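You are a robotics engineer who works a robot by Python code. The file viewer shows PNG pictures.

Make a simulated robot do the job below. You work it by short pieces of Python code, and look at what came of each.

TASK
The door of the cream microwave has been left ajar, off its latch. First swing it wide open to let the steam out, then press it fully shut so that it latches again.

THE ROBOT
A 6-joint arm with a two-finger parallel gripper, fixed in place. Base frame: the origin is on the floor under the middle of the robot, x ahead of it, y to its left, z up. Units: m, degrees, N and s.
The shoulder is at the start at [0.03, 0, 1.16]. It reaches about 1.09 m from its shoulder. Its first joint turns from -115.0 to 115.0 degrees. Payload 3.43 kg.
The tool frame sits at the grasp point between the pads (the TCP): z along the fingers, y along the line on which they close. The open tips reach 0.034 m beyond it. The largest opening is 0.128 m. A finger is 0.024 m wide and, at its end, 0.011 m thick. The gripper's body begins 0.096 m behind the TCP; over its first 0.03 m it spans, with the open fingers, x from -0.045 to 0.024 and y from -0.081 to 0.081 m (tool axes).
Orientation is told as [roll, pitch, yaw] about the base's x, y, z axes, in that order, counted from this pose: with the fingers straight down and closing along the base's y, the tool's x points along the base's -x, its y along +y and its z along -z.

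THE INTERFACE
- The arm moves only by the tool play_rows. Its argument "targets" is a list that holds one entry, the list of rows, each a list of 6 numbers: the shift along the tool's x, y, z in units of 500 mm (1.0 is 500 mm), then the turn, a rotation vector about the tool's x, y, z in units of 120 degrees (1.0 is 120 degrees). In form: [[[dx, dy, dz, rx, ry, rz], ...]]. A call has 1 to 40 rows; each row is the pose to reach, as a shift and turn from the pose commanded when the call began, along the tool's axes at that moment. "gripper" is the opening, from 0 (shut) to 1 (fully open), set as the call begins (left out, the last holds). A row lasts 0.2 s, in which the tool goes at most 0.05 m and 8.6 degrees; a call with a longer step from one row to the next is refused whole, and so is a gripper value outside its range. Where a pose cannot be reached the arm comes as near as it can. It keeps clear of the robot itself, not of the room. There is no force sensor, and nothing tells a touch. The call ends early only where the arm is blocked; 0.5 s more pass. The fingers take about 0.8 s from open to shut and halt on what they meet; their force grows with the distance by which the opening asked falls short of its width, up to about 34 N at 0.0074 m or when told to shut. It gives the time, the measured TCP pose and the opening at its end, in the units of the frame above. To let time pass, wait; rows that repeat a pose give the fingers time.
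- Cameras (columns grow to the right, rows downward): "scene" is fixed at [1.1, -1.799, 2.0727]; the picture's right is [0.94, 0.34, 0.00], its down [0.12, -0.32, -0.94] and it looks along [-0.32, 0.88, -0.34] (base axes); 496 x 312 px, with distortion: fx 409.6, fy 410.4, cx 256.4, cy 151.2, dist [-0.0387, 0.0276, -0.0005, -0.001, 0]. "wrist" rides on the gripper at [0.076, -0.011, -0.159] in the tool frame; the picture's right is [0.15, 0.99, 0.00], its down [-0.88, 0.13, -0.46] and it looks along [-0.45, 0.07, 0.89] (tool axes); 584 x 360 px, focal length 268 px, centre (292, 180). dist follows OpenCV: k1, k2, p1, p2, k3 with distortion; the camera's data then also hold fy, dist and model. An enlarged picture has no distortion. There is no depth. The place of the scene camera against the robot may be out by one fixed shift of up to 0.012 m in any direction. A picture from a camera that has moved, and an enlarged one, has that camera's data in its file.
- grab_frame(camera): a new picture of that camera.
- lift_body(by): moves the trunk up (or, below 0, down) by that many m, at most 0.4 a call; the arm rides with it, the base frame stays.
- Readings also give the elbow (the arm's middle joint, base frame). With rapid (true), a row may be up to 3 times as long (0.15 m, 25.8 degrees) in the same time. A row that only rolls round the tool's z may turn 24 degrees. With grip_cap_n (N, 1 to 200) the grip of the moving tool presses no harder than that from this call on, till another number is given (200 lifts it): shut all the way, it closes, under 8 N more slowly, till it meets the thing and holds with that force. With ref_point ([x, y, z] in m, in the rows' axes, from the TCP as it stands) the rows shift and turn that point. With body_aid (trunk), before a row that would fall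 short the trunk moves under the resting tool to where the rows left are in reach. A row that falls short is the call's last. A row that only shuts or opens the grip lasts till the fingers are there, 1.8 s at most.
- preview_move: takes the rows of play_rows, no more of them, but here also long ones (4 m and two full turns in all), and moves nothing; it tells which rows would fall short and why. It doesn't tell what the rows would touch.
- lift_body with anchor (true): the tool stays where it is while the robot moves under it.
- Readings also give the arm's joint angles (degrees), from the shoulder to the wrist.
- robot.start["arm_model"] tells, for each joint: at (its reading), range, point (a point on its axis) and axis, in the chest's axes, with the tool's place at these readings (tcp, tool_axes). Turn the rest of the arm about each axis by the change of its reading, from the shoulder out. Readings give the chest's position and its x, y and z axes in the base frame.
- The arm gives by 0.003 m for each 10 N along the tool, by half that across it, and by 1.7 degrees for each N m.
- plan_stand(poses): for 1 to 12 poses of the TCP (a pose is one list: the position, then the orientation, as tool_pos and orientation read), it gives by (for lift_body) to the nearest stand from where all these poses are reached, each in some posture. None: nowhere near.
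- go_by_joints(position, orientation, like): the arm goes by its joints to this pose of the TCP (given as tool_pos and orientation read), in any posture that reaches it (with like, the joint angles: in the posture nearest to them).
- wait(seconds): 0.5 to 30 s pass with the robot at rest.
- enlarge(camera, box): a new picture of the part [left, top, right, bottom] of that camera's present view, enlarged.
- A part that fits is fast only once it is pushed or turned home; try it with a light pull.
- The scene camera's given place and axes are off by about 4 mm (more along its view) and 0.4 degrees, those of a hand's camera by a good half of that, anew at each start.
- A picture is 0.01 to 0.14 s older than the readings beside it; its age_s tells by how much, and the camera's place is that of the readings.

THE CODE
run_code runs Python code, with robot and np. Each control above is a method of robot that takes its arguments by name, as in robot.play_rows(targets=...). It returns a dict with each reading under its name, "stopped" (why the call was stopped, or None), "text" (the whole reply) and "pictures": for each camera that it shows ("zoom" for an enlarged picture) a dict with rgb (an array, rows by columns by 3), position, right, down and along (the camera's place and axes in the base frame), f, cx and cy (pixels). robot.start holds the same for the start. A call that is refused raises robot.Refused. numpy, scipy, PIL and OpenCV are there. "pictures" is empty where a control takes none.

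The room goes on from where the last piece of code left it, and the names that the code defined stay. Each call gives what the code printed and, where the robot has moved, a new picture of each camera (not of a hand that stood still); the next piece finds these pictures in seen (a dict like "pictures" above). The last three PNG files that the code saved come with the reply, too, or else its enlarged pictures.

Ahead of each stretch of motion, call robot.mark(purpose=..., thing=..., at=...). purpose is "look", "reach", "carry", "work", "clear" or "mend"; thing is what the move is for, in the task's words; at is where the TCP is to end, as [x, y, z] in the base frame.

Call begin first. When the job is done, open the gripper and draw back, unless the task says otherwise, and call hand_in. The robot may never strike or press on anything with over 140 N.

Request:
begin()

```text
The code runs in /workdir/runs/start0.
time: 0.0
tool_pos: [0.4357, 0.3656, 1.2196]
orientation: [0.0, 0.0, -0.1]
opening: 0.1282
joint angles: [-41.8, 12.8, 0.0, 95.2, 0.0, 72.1, 41.8]
elbow: [0.129, 0.0876, 1.5661]
trunk travel left (down, up): [-0.675, 0.115]
chest position: [0.0298, 0.0011, 1.1596]
chest axes: [[1.0, 0.0004, 0.0], [-0.0004, 1.0, -0.0001], [0.0, 0.0001, 1.0]]
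at 0 s; pictures: scene, wrist
```

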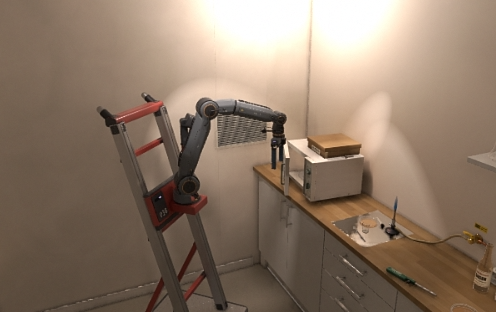

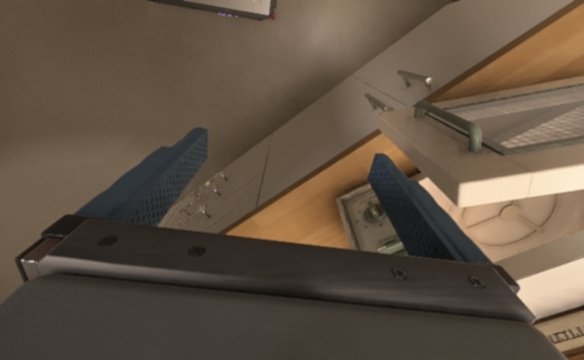

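```python
print({k:v for k,v in robot.start.items() if k not in('pictures',)})
for c,p in robot.start['pictures'].items():
    print(c,{k:v for k,v in p.items() if k!='rgb'})
z=robot.enlarge(camera='scene',box=[250,110,380,220])
print({k:v for k,v in z['pictures']['zoom'].items() if k!='rgb'}, z['pictures']['zoom']['rgb'].shape)
Z0=z['pictures']['zoom']
z=robot.enlarge(camera='wrist',box=[330,40,584,300])
W0=z['pictures']['zoom']
```

```text
{'stopped': None, 'text': 'time: 0.0\ntool_pos: [0.4357, 0.3656, 1.2196]\norientation: [0.0, 0.0, -0.1]\nopening: 0.1282\njoint angles: [-41.8, 12.8, 0.0, 95.2, 0.0, 72.1, 41.8]\nelbow: [0.129, 0.0876, 1.5661]\ntrunk travel left (down, up): [-0.675, 0.115]\nchest position: [0.0298, 0.0011, 1.1596]\nchest axes: [[1.0, 0.0004, 0.0], [-0.0004, 1.0, -0.0001], [0.0, 0.0001, 1.0]]', 'time': 0.0, 'tool_pos': [0.4357, 0.3656, 1.2196], 'orientation': [0.0, 0.0, -0.1], 'opening': 0.1282, 'joint angles': [-41.8, 12.8, 0.0, 95.2, 0.0, 72.1, 41.8], 'elbow': [0.129, 0.0876, 1.5661], 'trunk travel left (down, up)': [-0.675, 0.115], 'chest position': [0.0298, 0.0011, 1.1596], 'chest axes': [[1.0, 0.0004, 0.0], [-0.0004, 1.0, -0.0001], [0.0, 0.0001, 1.0]], 'arm_model': {'at': [-41.81, 12.76, 0.0, 95.18, 0.0, 72.07, 41.79], 'range': [[-112.0, 112.0], [-18.0, 155.0], [0.0, 0.0], [2.0, 147.0], [-164.0, 164.0], [-115.0, 115.0], [-172.0, 172.0]], 'point': [[0.0, -0.0001, -0.0999], [0.0, -0.0001, 0.0001], [0.0207, 0.0184, 0.1229], [0.099, 0.0884, 0.4006], [0.2037, 0.1821, 0.3983], [0.4062, 0.3632, 0.3104], [0.4062, 0.3632, 0.2404]], 'axis': [[0.0, 0.0001, -1.0], [-0.6667, 0.7454, 0.0001], [0.0, 0.0, 0.0], [-0.6667, 0.7454, 0.0001], [0.7091, 0.6343, -0.3078], [-0.6667, 0.7453, 0.0], [0.0, 0.0, -1.0]], 'slides': [False, False, False, False, False, False, False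], 'tcp': [0.4062, 0.3632, 0.0594], 'tool_axes': [[-1.0, -0.0004, 0.0], [-0.0004, 1.0, 0.0], [0.0, 0.0, -1.0]]}}
scene {'position': array([ 1.1   , -1.799 ,  2.0727]), 'right': array([0.9391, 0.3436, 0.    ]), 'down': array([ 0.1154, -0.3155, -0.9419]), 'along': array([-0.3236,  0.8845, -0.336 ]), 'f': 409.6, 'cx': 256.4, 'cy': 151.2, 'fy': 410.4, 'dist': array([-0.0387,  0.0276, -0.0005, -0.001 ,  0.    ]), 'model': 'radial', 'age_s': 0.121}
wrist {'position': array([0.3611, 0.353 , 1.3776]), 'right': array([-1.465e-01,  9.892e-01,  3.000e-04]), 'down': array([0.8811, 0.1304, 0.4546]), 'along': array([ 0.4497,  0.0669, -0.8907]), 'f': 268.1, 'cx': 292.0, 'cy': 180.0, 'age_s': 0.036}
{'position': array([ 1.1   , -1.799 ,  2.0727]), 'right': array([0.9391, 0.3436, 0.    ]), 'down': array([ 0.1154, -0.3155, -0.9419]), 'along': array([-0.3236,  0.8845, -0.336 ]), 'f': 1157.3, 'cx': 81.4, 'cy': 116.4, 'age_s': 0.121} (312, 496, 3)
at 0 s; pictures: 002_zoom.png, 003_zoom.png
```

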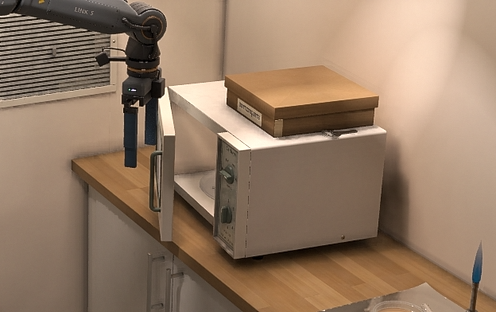

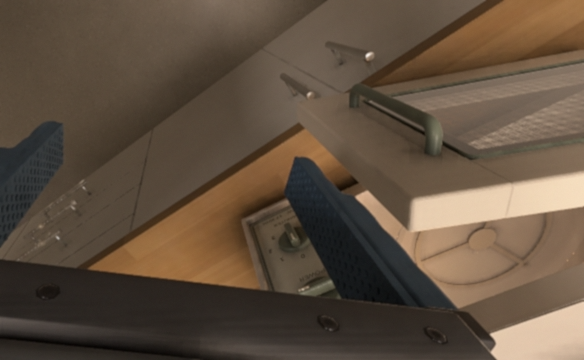

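```python
from PIL import Image
import cv2
def up(p,name,s=2):
    im=Image.fromarray(p['rgb']); im=im.resize((im.width*s,im.height*s),Image.LANCZOS); im.save(name)
Z1=robot.enlarge(camera='scene',box=[260,132,345,206])['pictures']['zoom']
up(Z1,'a.png')
W1=robot.enlarge(camera='wrist',box=[360,70,584,230])['pictures']['zoom']
up(W1,'b.png')
S0=robot.grab_frame(camera='scene')['pictures']['scene']
up(S0,'c.png',3)
for p in (Z1,W1): print({k:v for k,v in p.items() if k!='rgb'})
```

```text
{'position': array([ 1.1   , -1.799 ,  2.0727]), 'right': array([0.9391, 0.3436, 0.    ]), 'down': array([ 0.1154, -0.3155, -0.9419]), 'along': array([-0.3236,  0.8845, -0.336 ]), 'f': 1723.6, 'cx': 53.2, 'cy': 80.5, 'age_s': 0.121}
{'position': array([0.3611, 0.353 , 1.3776]), 'right': array([-1.465e-01,  9.892e-01,  3.000e-04]), 'down': array([0.8811, 0.1304, 0.4546]), 'along': array([ 0.4497,  0.0669, -0.8907]), 'f': 603.3, 'cx': -73.0, 'cy': 247.5, 'age_s': 0.036}
at 0 s; pictures: a.png, b.png, c.png
```

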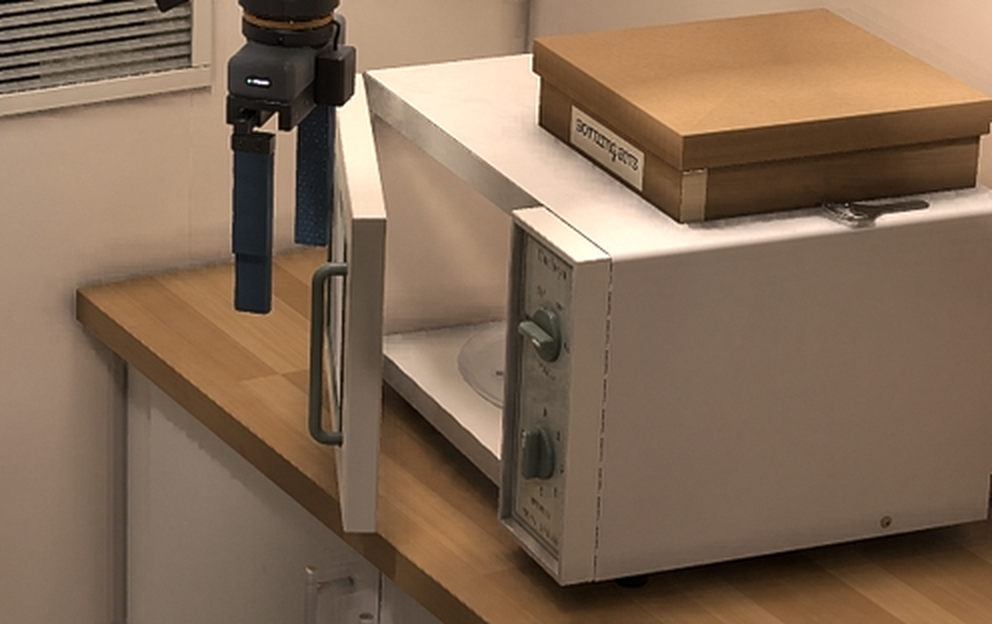

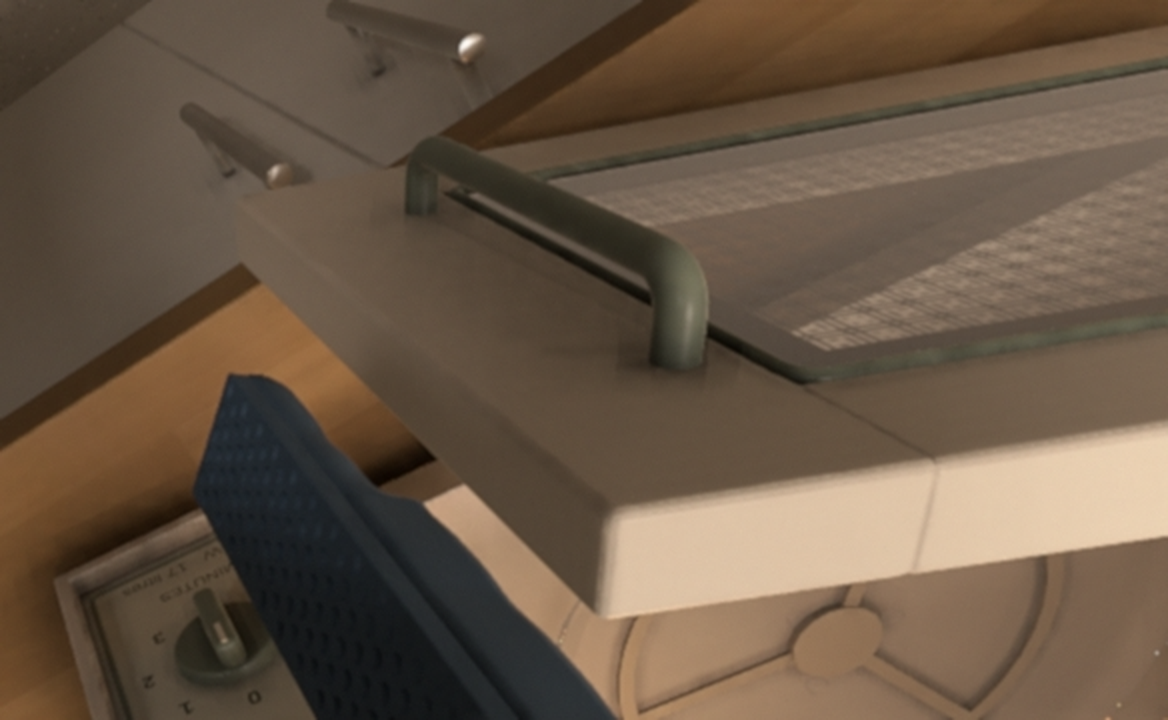

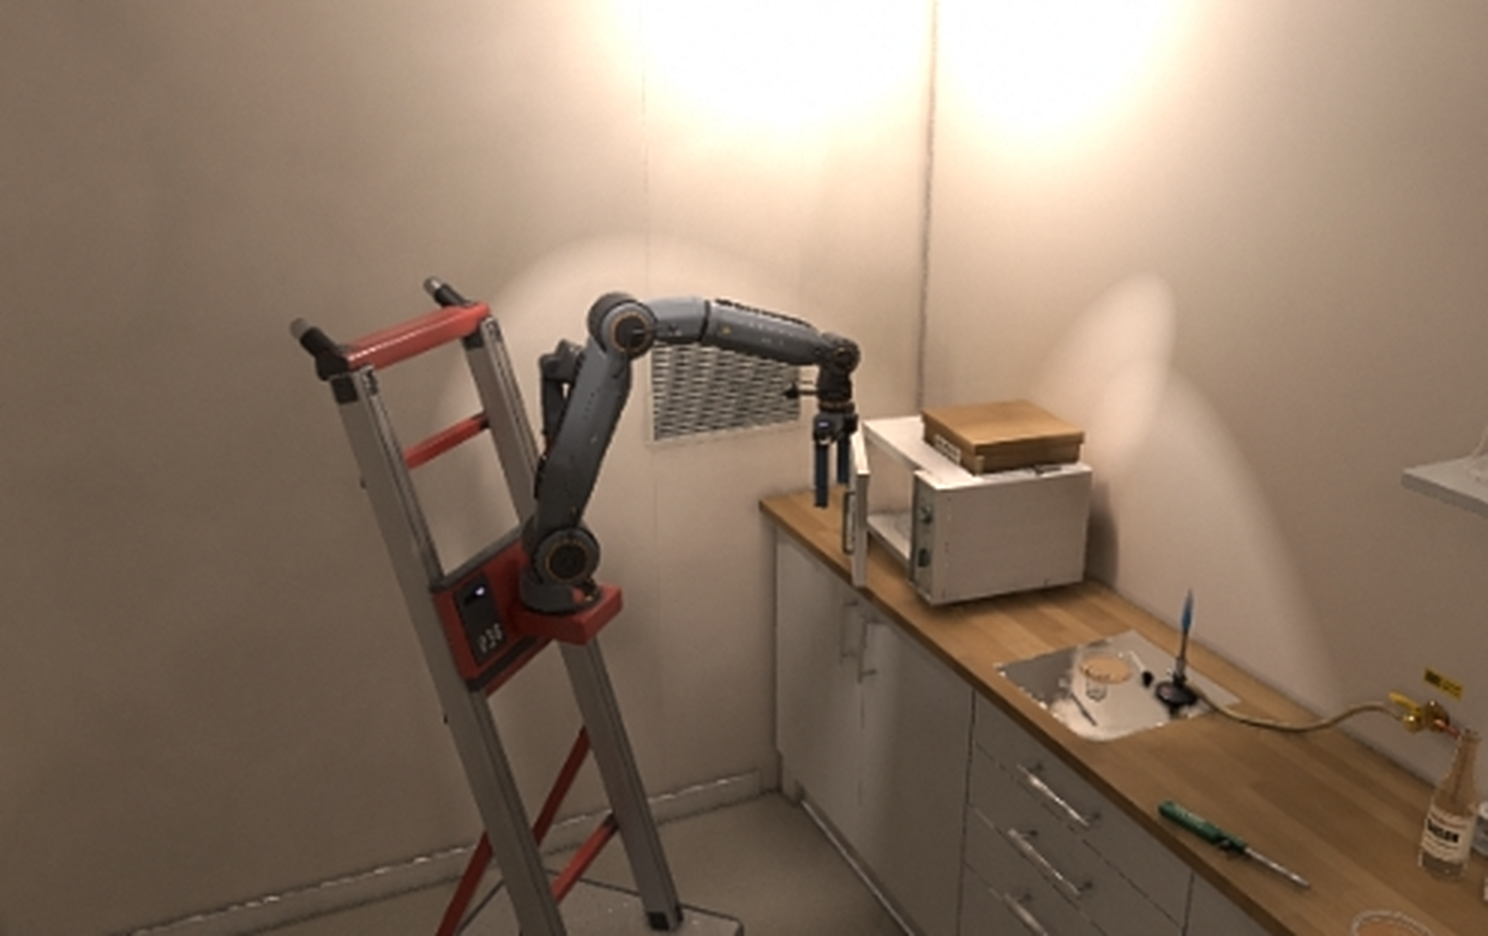

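```python
def ray(p,u,v,s=1):
    u=u/s; v=v/s
    x=(u-p['cx'])/p['f']; y=(v-p['cy'])/p.get('fy',p['f'])
    if 'dist' in p:
        q=cv2.undistortPoints(np.array([[[x,y]]],float),np.eye(3),np.array(p['dist']))[0,0]; x,y=q
    d=p['along']+x*p['right']+y*p['down']
    return np.array(p['position']),d/np.linalg.norm(d)
def tri(*rays):
    A=np.zeros((3,3));b=np.zeros(3)
    for o,d in rays:
        M=np.eye(3)-np.outer(d,d);A+=M;b+=M@o
    X=np.linalg.solve(A,b)
    return X,[round(float(np.linalg.norm(np.cross(X-o,d))),4) for o,d in rays]
def onz(r,z):
    o,d=r; return o+d*(z-o[2])/d[2]
def proj(p,X,s=1):
    v=np.array(X)-p['position']; x=v@p['right']/(v@p['along']); y=v@p['down']/(v@p['along'])
    if 'dist' in p:
        k1,k2,p1,p2,k3=p['dist']; r2=x*x+y*y; g=1+k1*r2+k2*r2*r2
        x,y=x*g+2*p1*x*y+p2*(r2+2*x*x), y*g+p1*(r2+2*y*y)+2*p2*x*y
    return np.array([(p['cx']+p['f']*x)*s,(p['cy']+p.get('fy',p['f'])*y)*s])
np.set_printoptions(precision=4,suppress=True)
pts={'top_out':((355,220),(612,512)),'top_in':((386,218),(600,615)),'bot_out':((344,531),(238,203)),'post_up':((346,269),(678,360)),'post_low':((341,438),(421,210)),
'bar_up':((319,277),(672,262)),'bar_low':((315,430),(428,152)),'panel_bot_right':((561,585),(57,578)),'lowknob':((533,455),(220,628))}
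P={}
for k,(a,b) in pts.items():
    X,e=tri(ray(Z1,*a,2),ray(W1,*b,2)); P[k]=X; print(k,X,e)
zt=P['top_out'][2]
for n,a in {'door hinge top out':(340,76),'door hinge top in':(362,73),'body top left front':(367,72),'panel top left front':(513,211),'panel top right front':(574,263),'panel top right back':(611,259),'panel top left back':(545,206)}.items():
    print(n,onz(ray(Z1,*a,2),zt))
for a in [(612,512),(935,460),(1168,425),(600,615),(915,572),(1168,537)]:
    print(a,onz(ray(W1,*a,2),zt))
```

```text
top_out [0.4489 0.5159 1.1701] [0.001, 0.001]
top_in [0.4709 0.5223 1.1721] [0.0012, 0.0012]
bot_out [0.4482 0.5142 0.9165] [0.0004, 0.0004]
post_up [0.4317 0.5572 1.114 ] [0.0004, 0.0004]
post_low [0.4314 0.5559 0.9739] [0.0004, 0.0004]
bar_up [0.4118 0.5509 1.1068] [0.0009, 0.0009]
bar_low [0.4122 0.5481 0.9809] [0.0008, 0.0008]
panel_bot_right [0.6238 0.4841 0.9142] [0.0008, 0.0008]
lowknob [0.5893 0.5262 0.9968] [0.0006, 0.0006]
door hinge top out [0.3416 0.8432 1.1701]
door hinge top in [0.3566 0.8573 1.1701]
body top left front [0.3598 0.8613 1.1701]
panel top left front [0.5549 0.5771 1.1701]
panel top right front [0.6217 0.4876 1.1701]
panel top right back [0.645  0.5045 1.1701]
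panel top left back [0.5749 0.5958 1.1701]
(612, 512) [0.448  0.515  1.1701]
(935, 460) [0.4284 0.571  1.1701]
(1168, 425) [0.4152 0.6103 1.1701]
(600, 615) [0.4708 0.5228 1.1701]
(915, 572) [0.4519 0.5807 1.1701]
(1168, 537) [0.4372 0.6256 1.1701]
at 0 s; pictures: none, as the robot has not moved
```

```python
Z2=robot.enlarge(camera='scene',box=[272,132,312,162])['pictures']['zoom']
up(Z2,'a.png')
Z3=robot.enlarge(camera='scene',box=[200,100,330,290])['pictures']['zoom']
up(Z3,'b.png',3)
for n,a in {'box bottom front left':(540,125),'box bottom front right':(682,222),'body top right back':(990,188)}.items():
    print(n,onz(ray(Z1,*a,2),zt))
for zc in (0.89,0.90):
  for n,a in {'counter left front':(78,290),'counter left mid':(300,250),'counter front':(500,620)}.items():
    print(n,onz(ray(Z1,*a,2),zc))
  for n,a in {'c1':(0,447),'c2':(255,280),'c3':(480,140),'c4':(700,0)}.items():
    print(n,onz(ray(W1,*a,2),zc))
for a in [(780,790),(600,825),(300,895),(130,932)]:
    print('floor',onz(ray(S0,*a,3),0))
```

```text
box bottom front left [0.528  0.7775 1.1701]
box bottom front right [0.6783 0.5974 1.1701]
body top right back [0.8845 0.7511 1.1701]
counter left front [0.0582 0.9722 0.89  ]
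counter left mid [0.2207 1.1409 0.89  ]
counter front [0.5848 0.461  0.89  ]
c1 [0.5741 0.4503 0.89  ]
c2 [0.4836 0.5399 0.89  ]
c3 [0.4156 0.6109 0.89  ]
c4 [0.3545 0.6731 0.89  ]
counter left front [0.067  0.9487 0.9   ]
counter left mid [0.2282 1.116  0.9   ]
counter front [0.5891 0.4419 0.9   ]
c1 [0.5697 0.4483 0.9   ]
c2 [0.481  0.5361 0.9   ]
c3 [0.4145 0.6056 0.9   ]
c4 [0.3547 0.6665 0.9   ]
floor [0.1106 0.9954 0.    ]
floor [-0.2957  0.6745  0.    ]
floor [-0.8702  0.1561  0.    ]
floor [-1.1649 -0.0969  0.    ]
at 0 s; pictures: a.png, b.png
```

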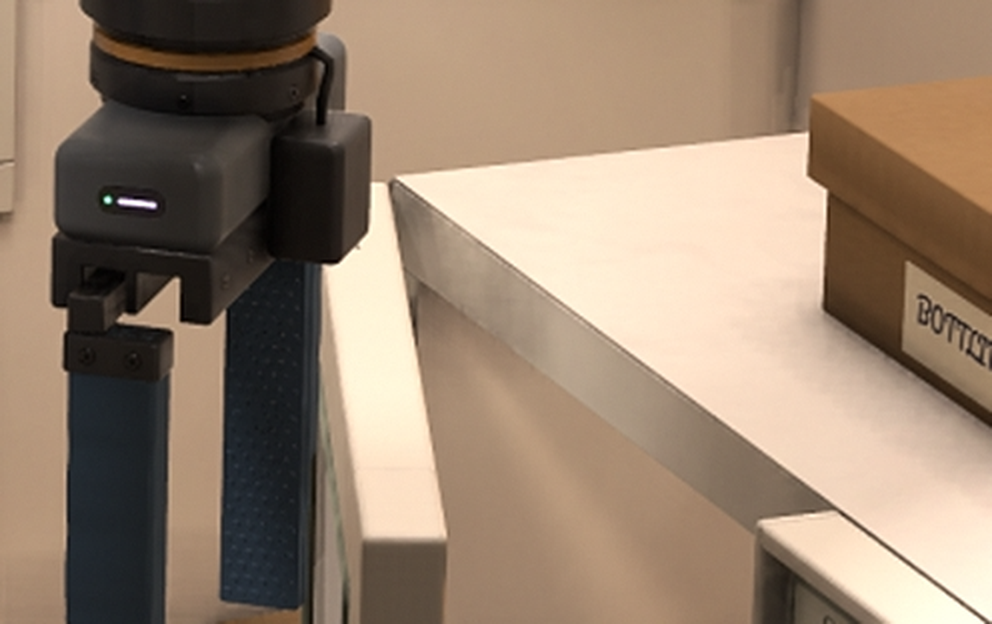

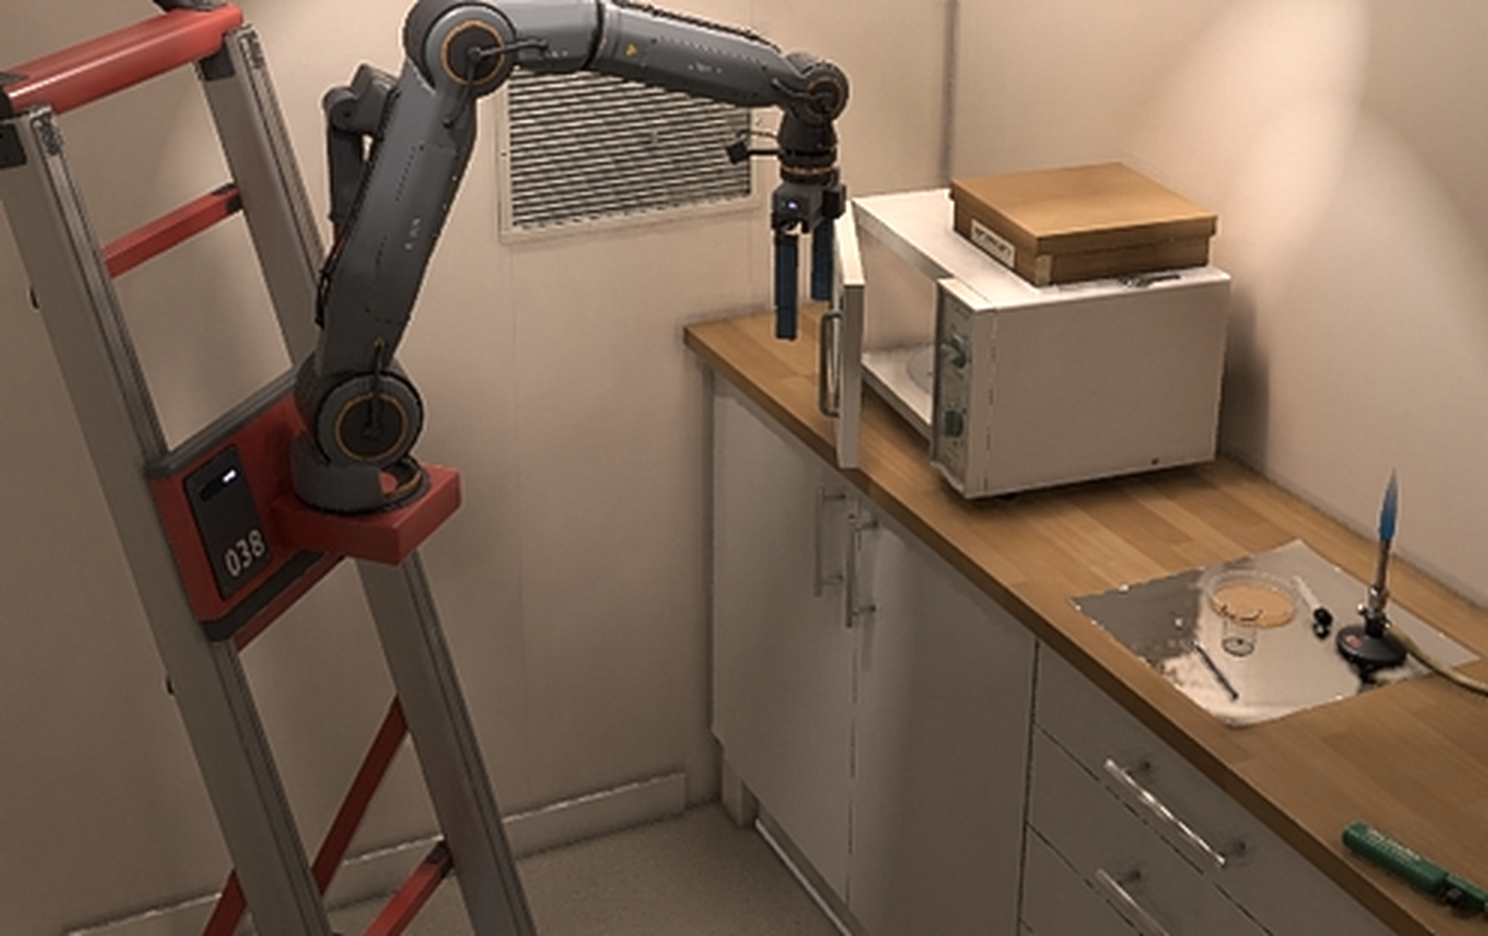

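```python
from scipy.spatial.transform import Rotation as Rot
R0=np.diag([-1.,1.,-1.])
def Rof(o): return Rot.from_euler('xyz',o,degrees=True).as_matrix()@R0
tcp=np.array(robot.start['tool_pos']); R=Rof(robot.start['orientation'])
Z4=robot.enlarge(camera='scene',box=[250,122,310,178])['pictures']['zoom']
im=cv2.resize(Z4['rgb'],None,fx=3,fy=3,interpolation=cv2.INTER_CUBIC)
for sx in(-.012,.012):
    for y in(-.0641,-.0751,.0641,.0751):
        q=proj(Z4,tcp+R@np.array([sx,y,.034]),3); cv2.circle(im,tuple(int(round(a)) for a in q),2,(255,0,0),-1)
q=proj(Z4,robot.start['pictures']['wrist']['position'],3); cv2.circle(im,tuple(int(round(a)) for a in q),3,(0,255,0),-1)
Image.fromarray(im).save('a.png')
Z5=robot.enlarge(camera='scene',box=[245,155,325,215])['pictures']['zoom']
up(Z5,'b.png',3)
Z6=robot.enlarge(camera='scene',box=[140,240,290,312])['pictures']['zoom']
up(Z6,'c.png',3)
```

```text
at 0 s; pictures: a.png, b.png, c.png
```

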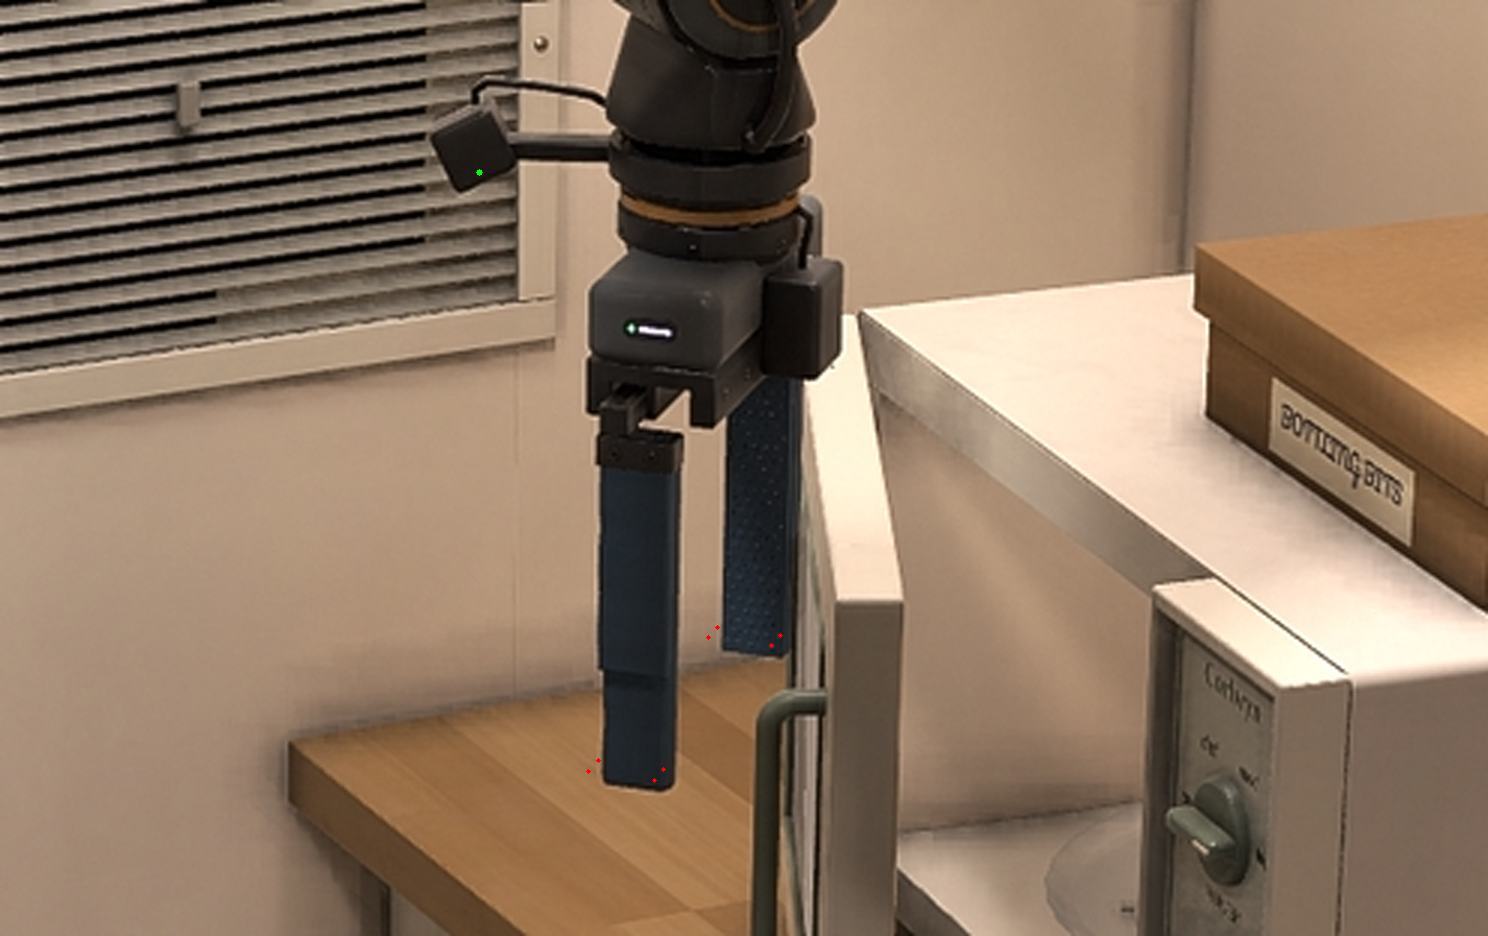

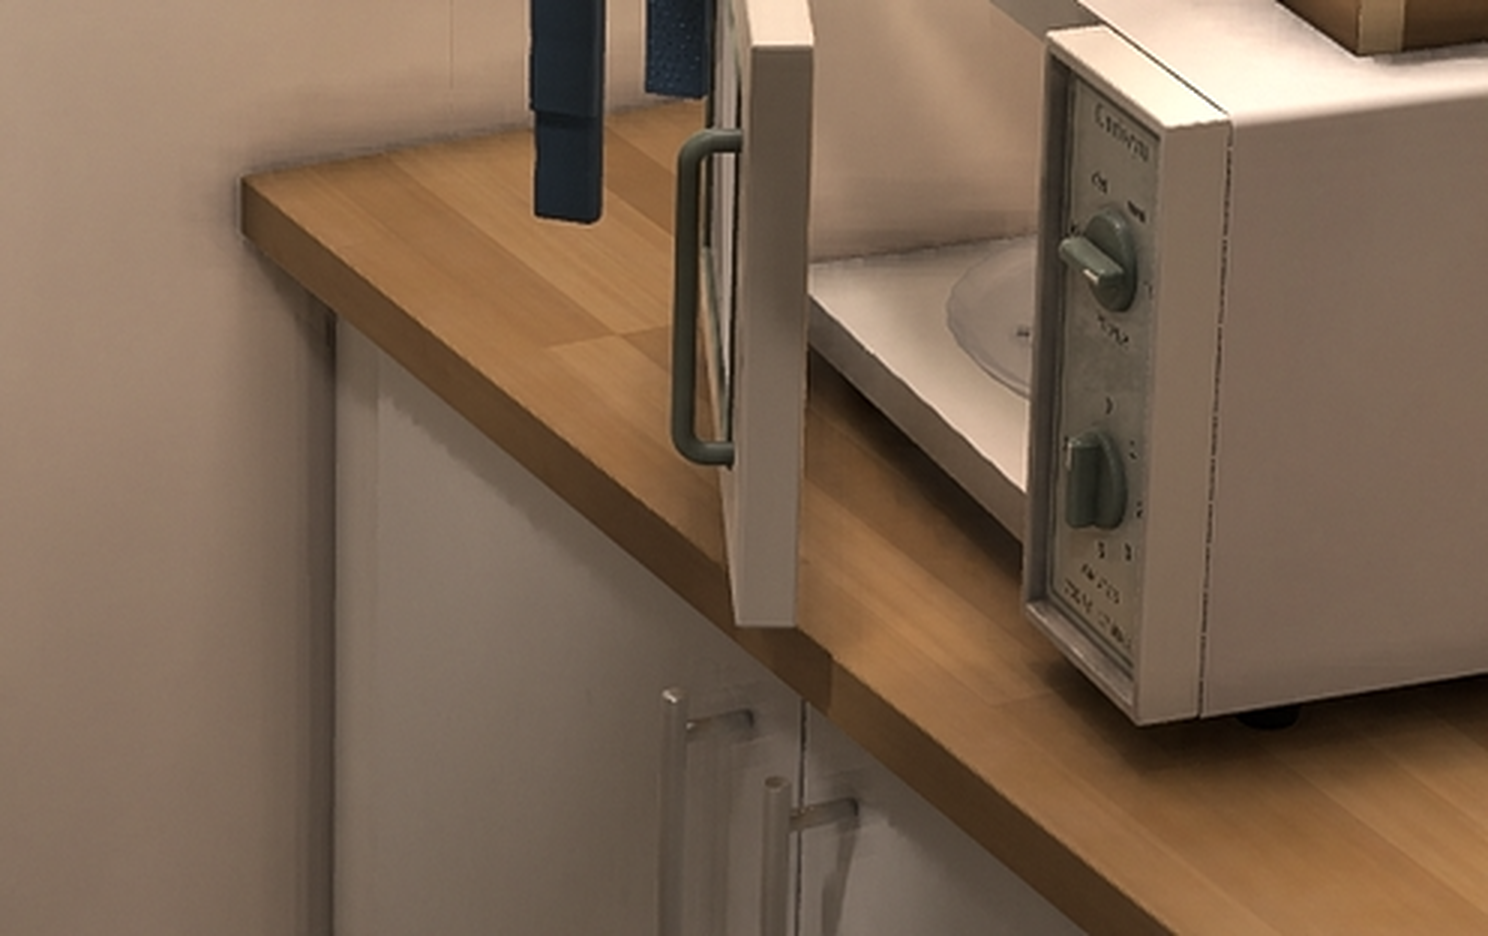

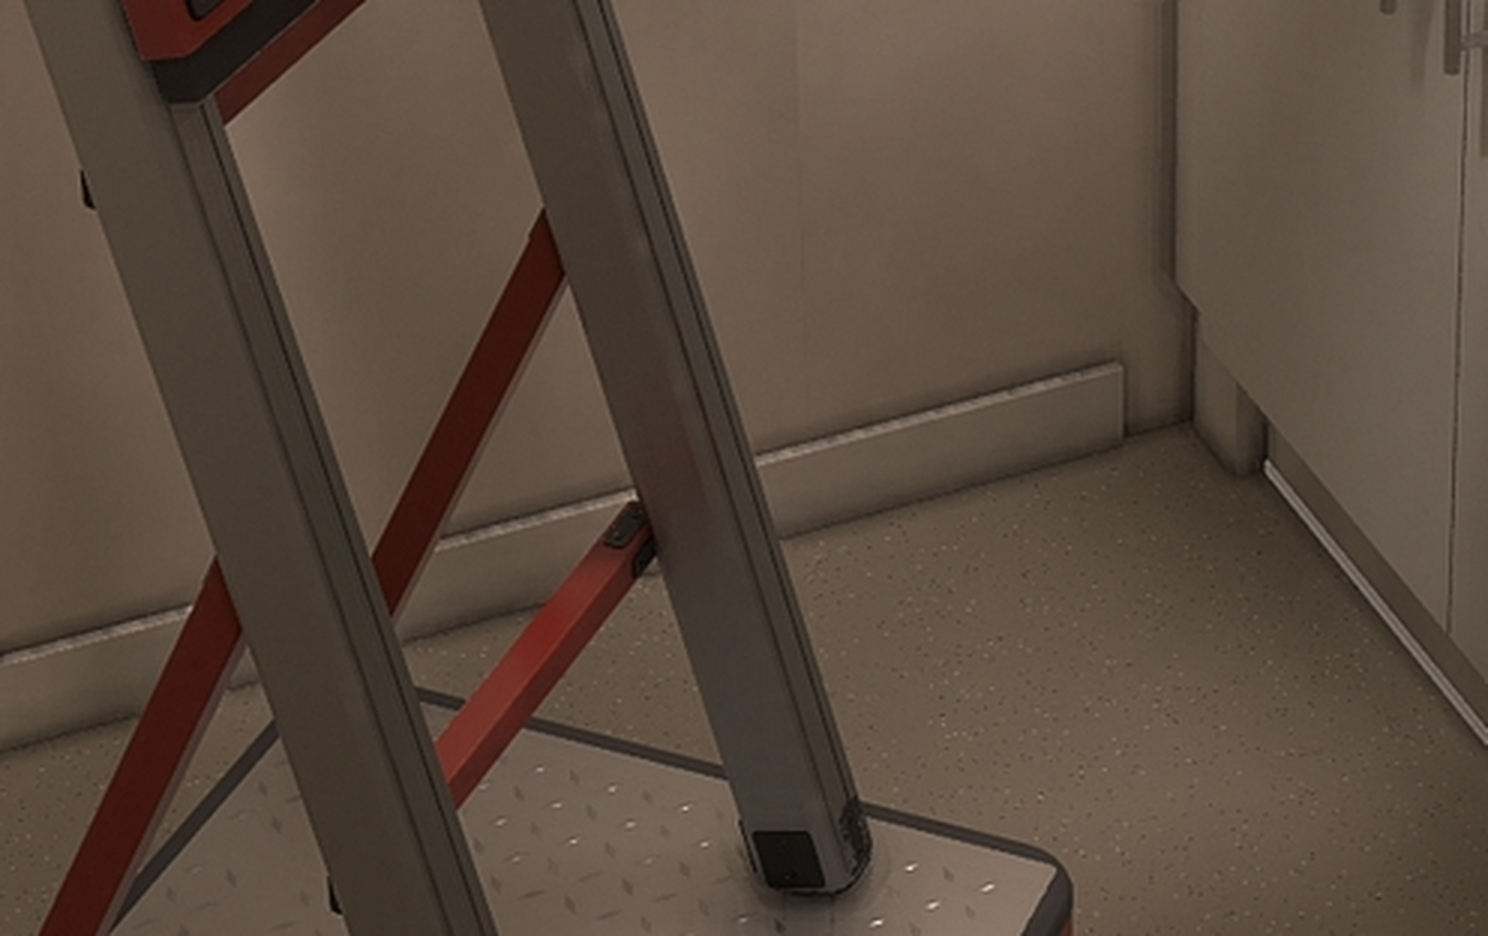

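```python
print(Z4['f'])
k=2.40/(Z4['f']*3)
dS=-13*k*Z4['right']-10*k*Z4['down']
def fix(p):
    q=dict(p); q['position']=p['position']+dS; return q
for kk,(a,b) in pts.items():
    X,e=tri(ray(fix(Z1),*a,2),ray(W1,*b,2)); P[kk]=X; print(kk,X,e)
zt=(P['top_out'][2]+P['top_in'][2])/2
for n,a in {'door hinge top in':(858,314),'body top left front':(862,311),'door free in':(903,601),'door free out':(835,601),'panel top left front':(1152,588),'panel top left back':(1213,577),'panel top right front':(1284,688),'panel top right back':(1350,679),'body top left far':(1190,274)}.items():
    print(n,onz(ray(fix(Z4),*a,3),zt))
for a in [(612,512),(935,460),(1168,425),(600,615),(915,572),(1168,537)]:
    print(a,onz(ray(W1,*a,2),zt))
for zc in (0.9,0.905,0.91):
  for n,a in {'counter left front':(243,178),'counter left mid':(700,100),'counter front':(1180,936),'cf2':(832,655)}.items():
    print(n,onz(ray(fix(Z5),*a,3),zc))
  for n,a in {'c1':(0,447),'c4':(700,0)}.items():
    print(n,onz(ray(W1,*a,2),zc))
for a in [(1190,422),(1125,438),(800,535),(420,636),(0,753)]:
    print('floor',onz(ray(fix(Z6),*a,3),0))
```

```text
2280.1
top_out [0.446  0.511  1.1756] [0.0004, 0.0004]
top_in [0.4677 0.5175 1.1774] [0.0008, 0.0008]
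bot_out [0.4458 0.5115 0.9217] [0.002, 0.002]
post_up [0.4293 0.5517 1.12  ] [0.0006, 0.0006]
post_low [0.429  0.5522 0.9796] [0.0011, 0.0011]
bar_up [0.4096 0.5456 1.1128] [0.0003, 0.0003]
bar_low [0.41   0.5445 0.9865] [0.0008, 0.0008]
panel_bot_right [0.6202 0.4823 0.919 ] [0.0001, 0.0001]
lowknob [0.5856 0.5234 1.0017] [0.0001, 0.0001]
door hinge top in [0.356  0.8461 1.1765]
body top left front [0.3565 0.8506 1.1765]
door free in [0.4673 0.5207 1.1765]
door free out [0.4434 0.512  1.1765]
panel top left front [0.5514 0.5663 1.1765]
panel top left back [0.5702 0.5858 1.1765]
panel top right front [0.621  0.4817 1.1765]
panel top right back [0.6415 0.4988 1.1765]
body top left far [0.4745 0.948  1.1765]
(612, 512) [0.4453 0.51   1.1765]
(935, 460) [0.4263 0.5643 1.1765]
(1168, 425) [0.4135 0.6023 1.1765]
(600, 615) [0.4674 0.5175 1.1765]
(915, 572) [0.4491 0.5736 1.1765]
(1168, 537) [0.4349 0.6171 1.1765]
counter left front [0.0581 0.9575 0.9   ]
counter left mid [0.2404 1.1391 0.9   ]
counter front [0.6681 0.3498 0.9   ]
cf2 [0.4778 0.539  0.9   ]
c1 [0.5697 0.4483 0.9   ]
c4 [0.3547 0.6665 0.9   ]
counter left front [0.0625 0.9458 0.905 ]
counter left mid [0.2441 1.1266 0.905 ]
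counter front [0.6699 0.3407 0.905 ]
cf2 [0.4804 0.5291 0.905 ]
c1 [0.5675 0.4473 0.905 ]
c4 [0.3547 0.6632 0.905 ]
counter left front [0.0669 0.9341 0.91  ]
counter left mid [0.2477 1.1142 0.91  ]
counter front [0.6717 0.3315 0.91  ]
cf2 [0.4831 0.5192 0.91  ]
c1 [0.5653 0.4463 0.91  ]
c4 [0.3548 0.66   0.91  ]
floor [0.1028 1.0038 0.    ]
floor [0.058  0.9627 0.    ]
floor [-0.1482  0.7436  0.    ]
floor [-0.3788  0.5204  0.    ]
floor [-0.611   0.2869  0.    ]
at 0 s; pictures: none, as the robot has not moved
```

```python
def Ryaw(a): return Rof([0,0,a])
cmd={'p':tcp.copy(),'R':R.copy()}
def rows_for(poses):
    out=[]
    for p,Rm in poses:
        d=cmd['R'].T@(np.array(p)-cmd['p'])/0.5
        r=Rot.from_matrix(cmd['R'].T@Rm).as_rotvec(degrees=True)/120
        out.append([float(x) for x in np.r_[d,r]])
    return out
def play(poses,**kw):
    r=robot.play_rows(targets=[rows_for(poses)],**kw)
    if r['stopped'] is None:
        cmd['p']=np.array(poses[-1][0],float); cmd['R']=poses[-1][1].copy()
    print(r['text']); print('stopped',r['stopped'],'err',np.array(r['tool_pos'])-poses[-1][0])
    return r
def ease(n):
    t=np.arange(1,n+1)/n
    return (1-np.cos(np.pi*t))/2
def rz(a):
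    c,s=np.cos(np.radians(a)),np.sin(np.radians(a)); return np.array([[c,-s,0],[s,c,0],[0,0,1]])
H=np.array([0.340,0.836,0])
G=np.array([0.4085,0.5448,1.105]); yaw0=18.7
arc=[(H+rz(-a)@(G-H),Ryaw(yaw0-a)) for a in (0,20,40,60,70,75,40,0,-21)]
for p,Rm in arc:
    c=p+Rm@np.array([0.097,-0.011,-0.17]); c2=p+Rm@np.array([0.097,0.03,-0.17])
    print(p,'cam-wall',round((0.9-(c[1]-c[0]))*.707,3),round((0.9-(c2[1]-c2[0]))*.707,3))
print(robot.preview_move(targets=[rows_for(arc)])['text'])
pre=np.array([0.4025,0.5428,1.178])
robot.mark(purpose='reach',thing='handle of the microwave door',at=pre.tolist())
p0=cmd['p'].copy()
poses=[(p0+(pre-p0)*np.array([s,s,s*s]),Ryaw(-0.1+(yaw0+0.1)*s)) for s in ease(7)]
r=play(poses,gripper=0.35)
```

```text
[0.4085 0.5448 1.105 ] cam-wall 0.507 0.47
[0.3048 0.5389 1.105 ] cam-wall 0.408 0.38
[0.2053 0.5689 1.105 ] cam-wall 0.295 0.278
[0.1221 0.6311 1.105 ] cam-wall 0.18 0.178
[0.0898 0.672  1.105 ] cam-wall 0.127 0.132
[0.0765 0.6945 1.105 ] cam-wall 0.102 0.11
[0.2053 0.5689 1.105 ] cam-wall 0.295 0.278
[0.4085 0.5448 1.105 ] cam-wall 0.507 0.47
[0.5083 0.5887 1.105 ] cam-wall 0.581 0.541
would fall short: row 4, 5, 6, 7 (row 4: the arm would meet the robot's body; short by 0.028 m and 6.0 degrees; another posture of the arm reaches the last pose; with body_aid the robot looks for a place from which the rows are in reach)
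time: 1.9
tool_pos: [0.4021, 0.5401, 1.1789]
orientation: [-0.1, 0.3, 18.9]
opening: 0.0442
joint angles: [-55.4, 29.5, 0.0, 76.5, -0.1, 74.3, 36.6]
elbow: [0.1689, 0.1985, 1.5031]
joints allow a turn about the tool's z of: [130.0, -200.0]
trunk travel left (down, up): [-0.675, 0.115]
chest position: [0.0298, 0.0011, 1.1597]
chest axes: [[1.0, 0.0, 0.0001], [0.0, 1.0, -0.0001], [-0.0001, 0.0001, 1.0]]
stopped None err [-0.0004 -0.0027  0.0009]
at 2 s; pictures: scene, wrist
```

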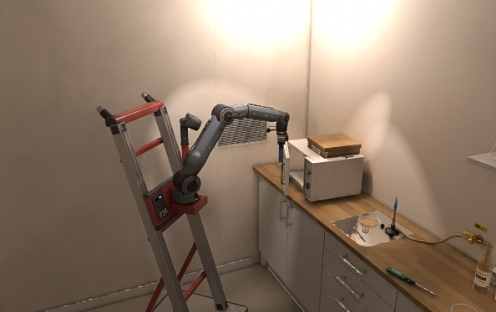

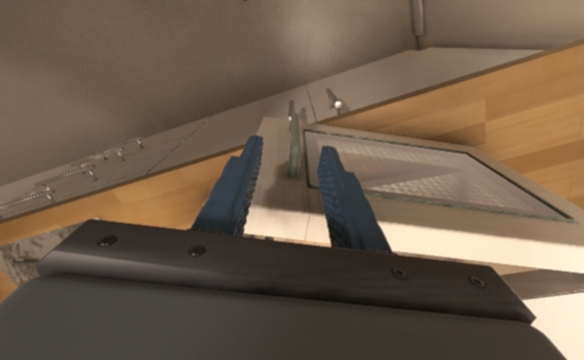

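```python
Wf=seen['wrist']; print({k:v for k,v in Wf.items() if k!='rgb'})
W2=robot.enlarge(camera='wrist',box=[220,100,400,250])['pictures']['zoom']
up(W2,'a.png')
W3=robot.enlarge(camera='wrist',box=[340,110,584,330])['pictures']['zoom']
up(W3,'b.png')
Z7=robot.enlarge(camera='scene',box=[130,90,330,220])['pictures']['zoom']
up(Z7,'c.png',3)
for amax in (45,50,55,60,65,70):
    arc=[(G,Ryaw(yaw0))]+[(H+rz(-a)@(G-H),Ryaw(yaw0-a)) for a in np.arange(5,amax+1,5)]
    print(amax,robot.preview_move(targets=[rows_for(arc)])['text'])
print(robot.plan_stand(poses=[list(H+rz(-a)@(G-H))+[0,0,yaw0-a] for a in (-21,0,20,40,50,60,70)])['text'])
```

```text
{'position': array([0.3338, 0.5053, 1.336 ]), 'right': array([-0.4586,  0.8886, -0.0045]), 'down': array([0.7918, 0.4111, 0.4518]), 'along': array([ 0.4033,  0.2036, -0.8921]), 'f': 268.1, 'cx': 292.0, 'cy': 180.0, 'age_s': 0.044}
45 every row is in reach
50 every row is in reach
55 every row is in reach
60 would fall short: row 13 (row 13: the arm would meet the robot's body; short by 0.027 m and 5.0 degrees; no clear posture reaches the last pose from here; it does with the tool turned by [-11.0, 10.0, 0.0] degrees about the base axes; with body_aid the robot looks for a place from which the rows are in reach)
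65 would fall short: row 13, 14 (row 13: the arm would meet the robot's body; short by 0.027 m and 5.0 degrees; no clear posture reaches the last pose from here; it does with the tool turned by [-10.0, 11.0, 0.0] degrees about the base axes; with body_aid the robot looks for a place from which the rows are in reach)
70 would fall short: row 13, 14, 15 (row 13: the arm would meet the robot's body; short by 0.027 m and 5.0 degrees; the last pose is in reach with the trunk moved by 0.1 m; with body_aid the robot looks for a place from which the rows are in reach)
by: None
at 2 s; pictures: scene, wrist, a.png, b.png, c.png
```

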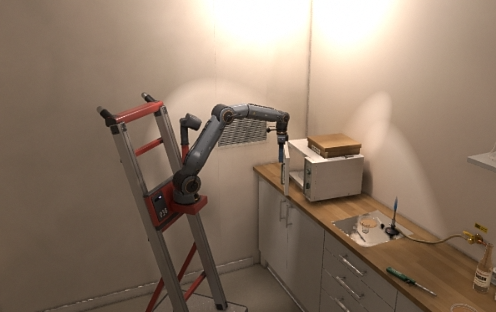

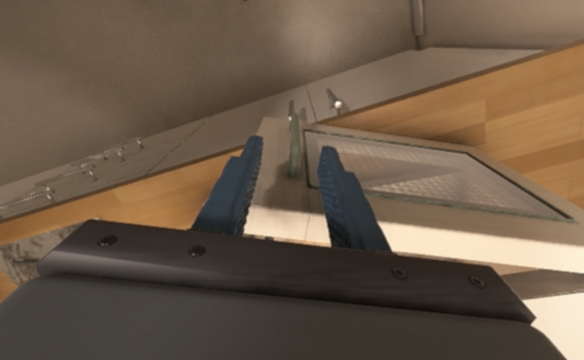

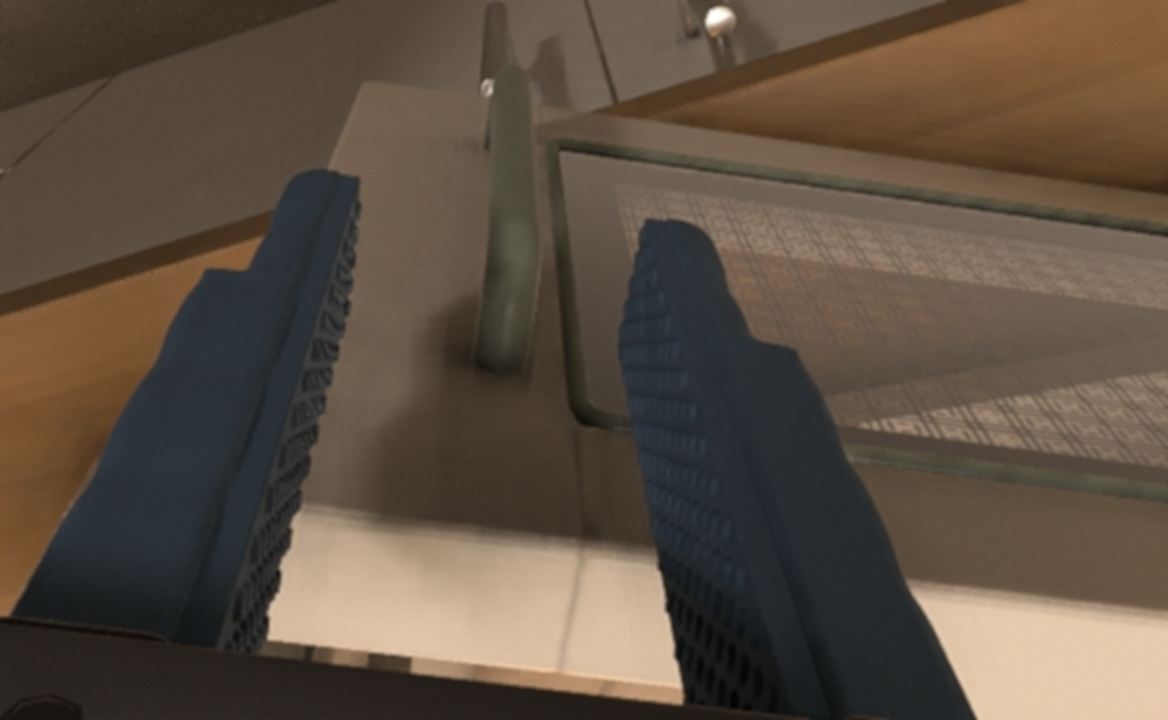

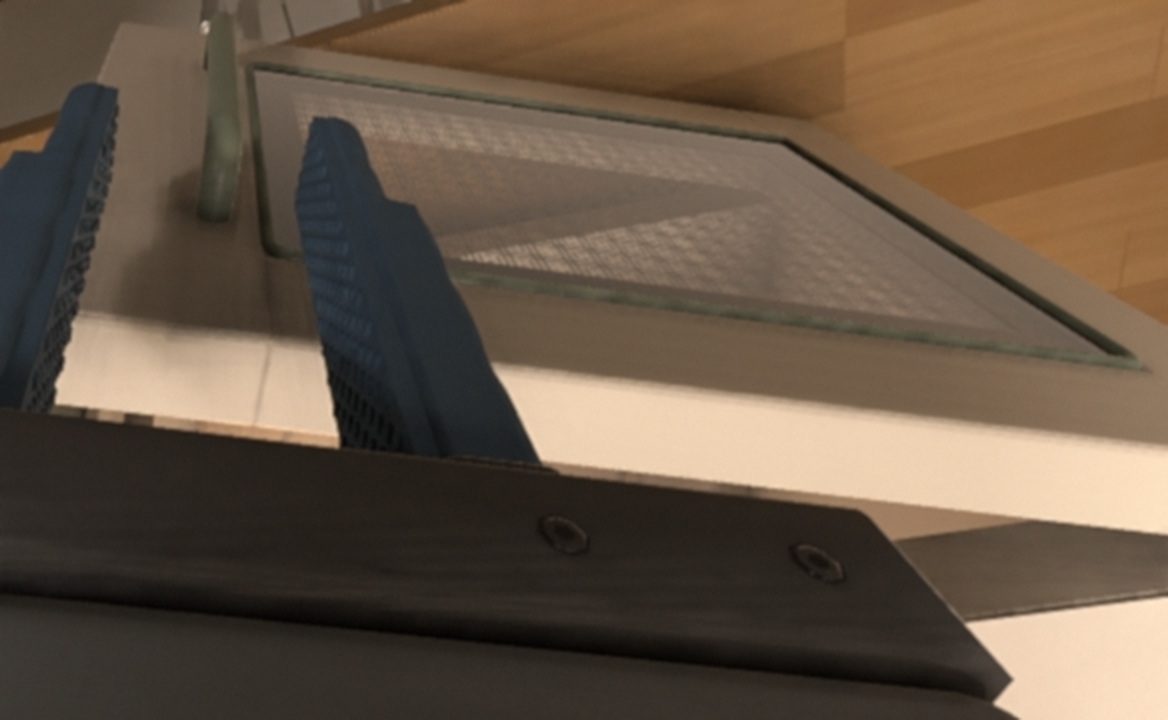

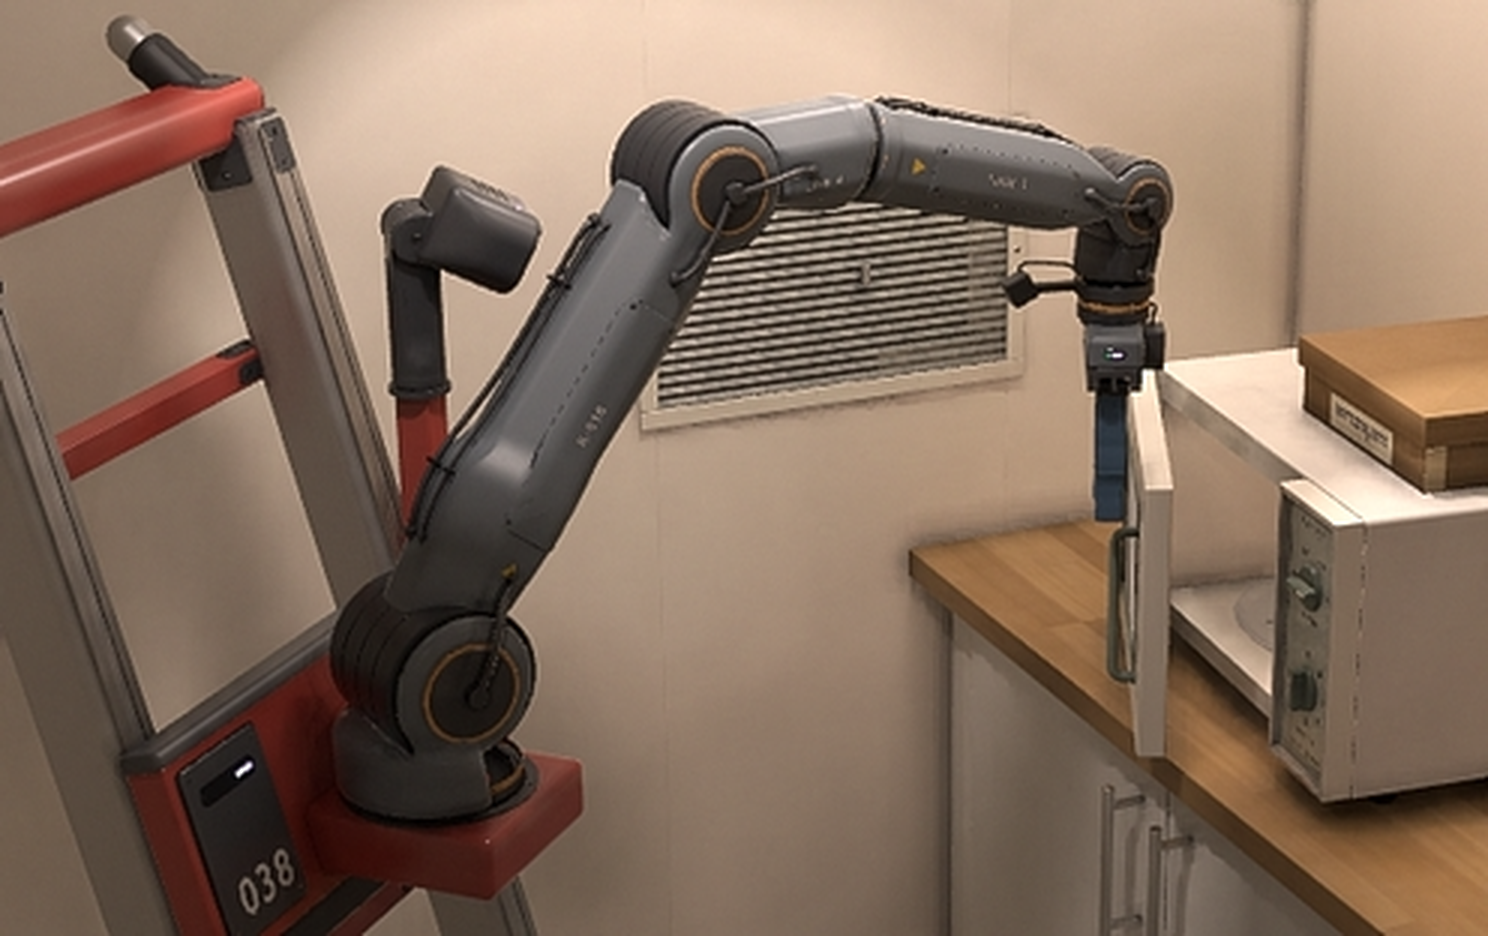

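```python
def ori(Rm): return list(Rot.from_matrix(Rm@R0.T).as_euler('xyz',degrees=True))
def ps(poses): 
    return robot.plan_stand(poses=[[float(x) for x in list(p)+ori(Rm)] for p,Rm in poses])['text']
for a in (-22,0,50,55,58,60,63,66,70,75,80):
    print(a,ps([(H+rz(-a)@(G-H),Ryaw(yaw0-a))]))
print('tilted about closing axis (wrist outward)')
for tilt in (10,20,30,45):
    T=Rot.from_euler('y',-tilt,degrees=True).as_matrix()
    print(tilt,(Ryaw(yaw0)@T)[:,2],[ (a,ps([(H+rz(-a)@(G-H),Ryaw(yaw0-a)@T)])) for a in (-22,40,50,55,60,65,70,75)])
```

```text
-22 by: 0.0
0 by: 0.0
50 by: 0.0
55 by: 0.1
58 by: 0.1
60 by: None
63 by: None
66 by: None
70 by: 0.1
75 by: 0.1
80 by: 0.1
tilted about closing axis (wrist outward)
10 [ 0.1645  0.0557 -0.9848] [(-22, 'by: 0.0'), (40, 'by: 0.0'), (50, 'by: -0.1'), (55, 'by: None'), (60, 'by: None'), (65, 'by: 0.1'), (70, 'by: 0.1'), (75, 'by: 0.1')]
20 [ 0.324   0.1097 -0.9397] [(-22, 'by: 0.0'), (40, 'by: -0.1'), (50, 'by: None'), (55, 'by: None'), (60, 'by: 0.1'), (65, 'by: 0.1'), (70, 'by: 0.1'), (75, 'by: 0.1')]
30 [ 0.4736  0.1603 -0.866 ] [(-22, 'by: 0.0'), (40, 'by: -0.2'), (50, 'by: None'), (55, 'by: 0.1'), (60, 'by: 0.1'), (65, 'by: 0.1'), (70, 'by: 0.1'), (75, 'by: 0.1')]
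45 [ 0.6698  0.2267 -0.7071] [(-22, 'by: 0.0'), (40, 'by: None'), (50, 'by: 0.1'), (55, 'by: 0.1'), (60, 'by: 0.1'), (65, 'by: 0.1'), (70, 'by: None'), (75, 'by: None')]
at 2 s; pictures: scene, wrist
```

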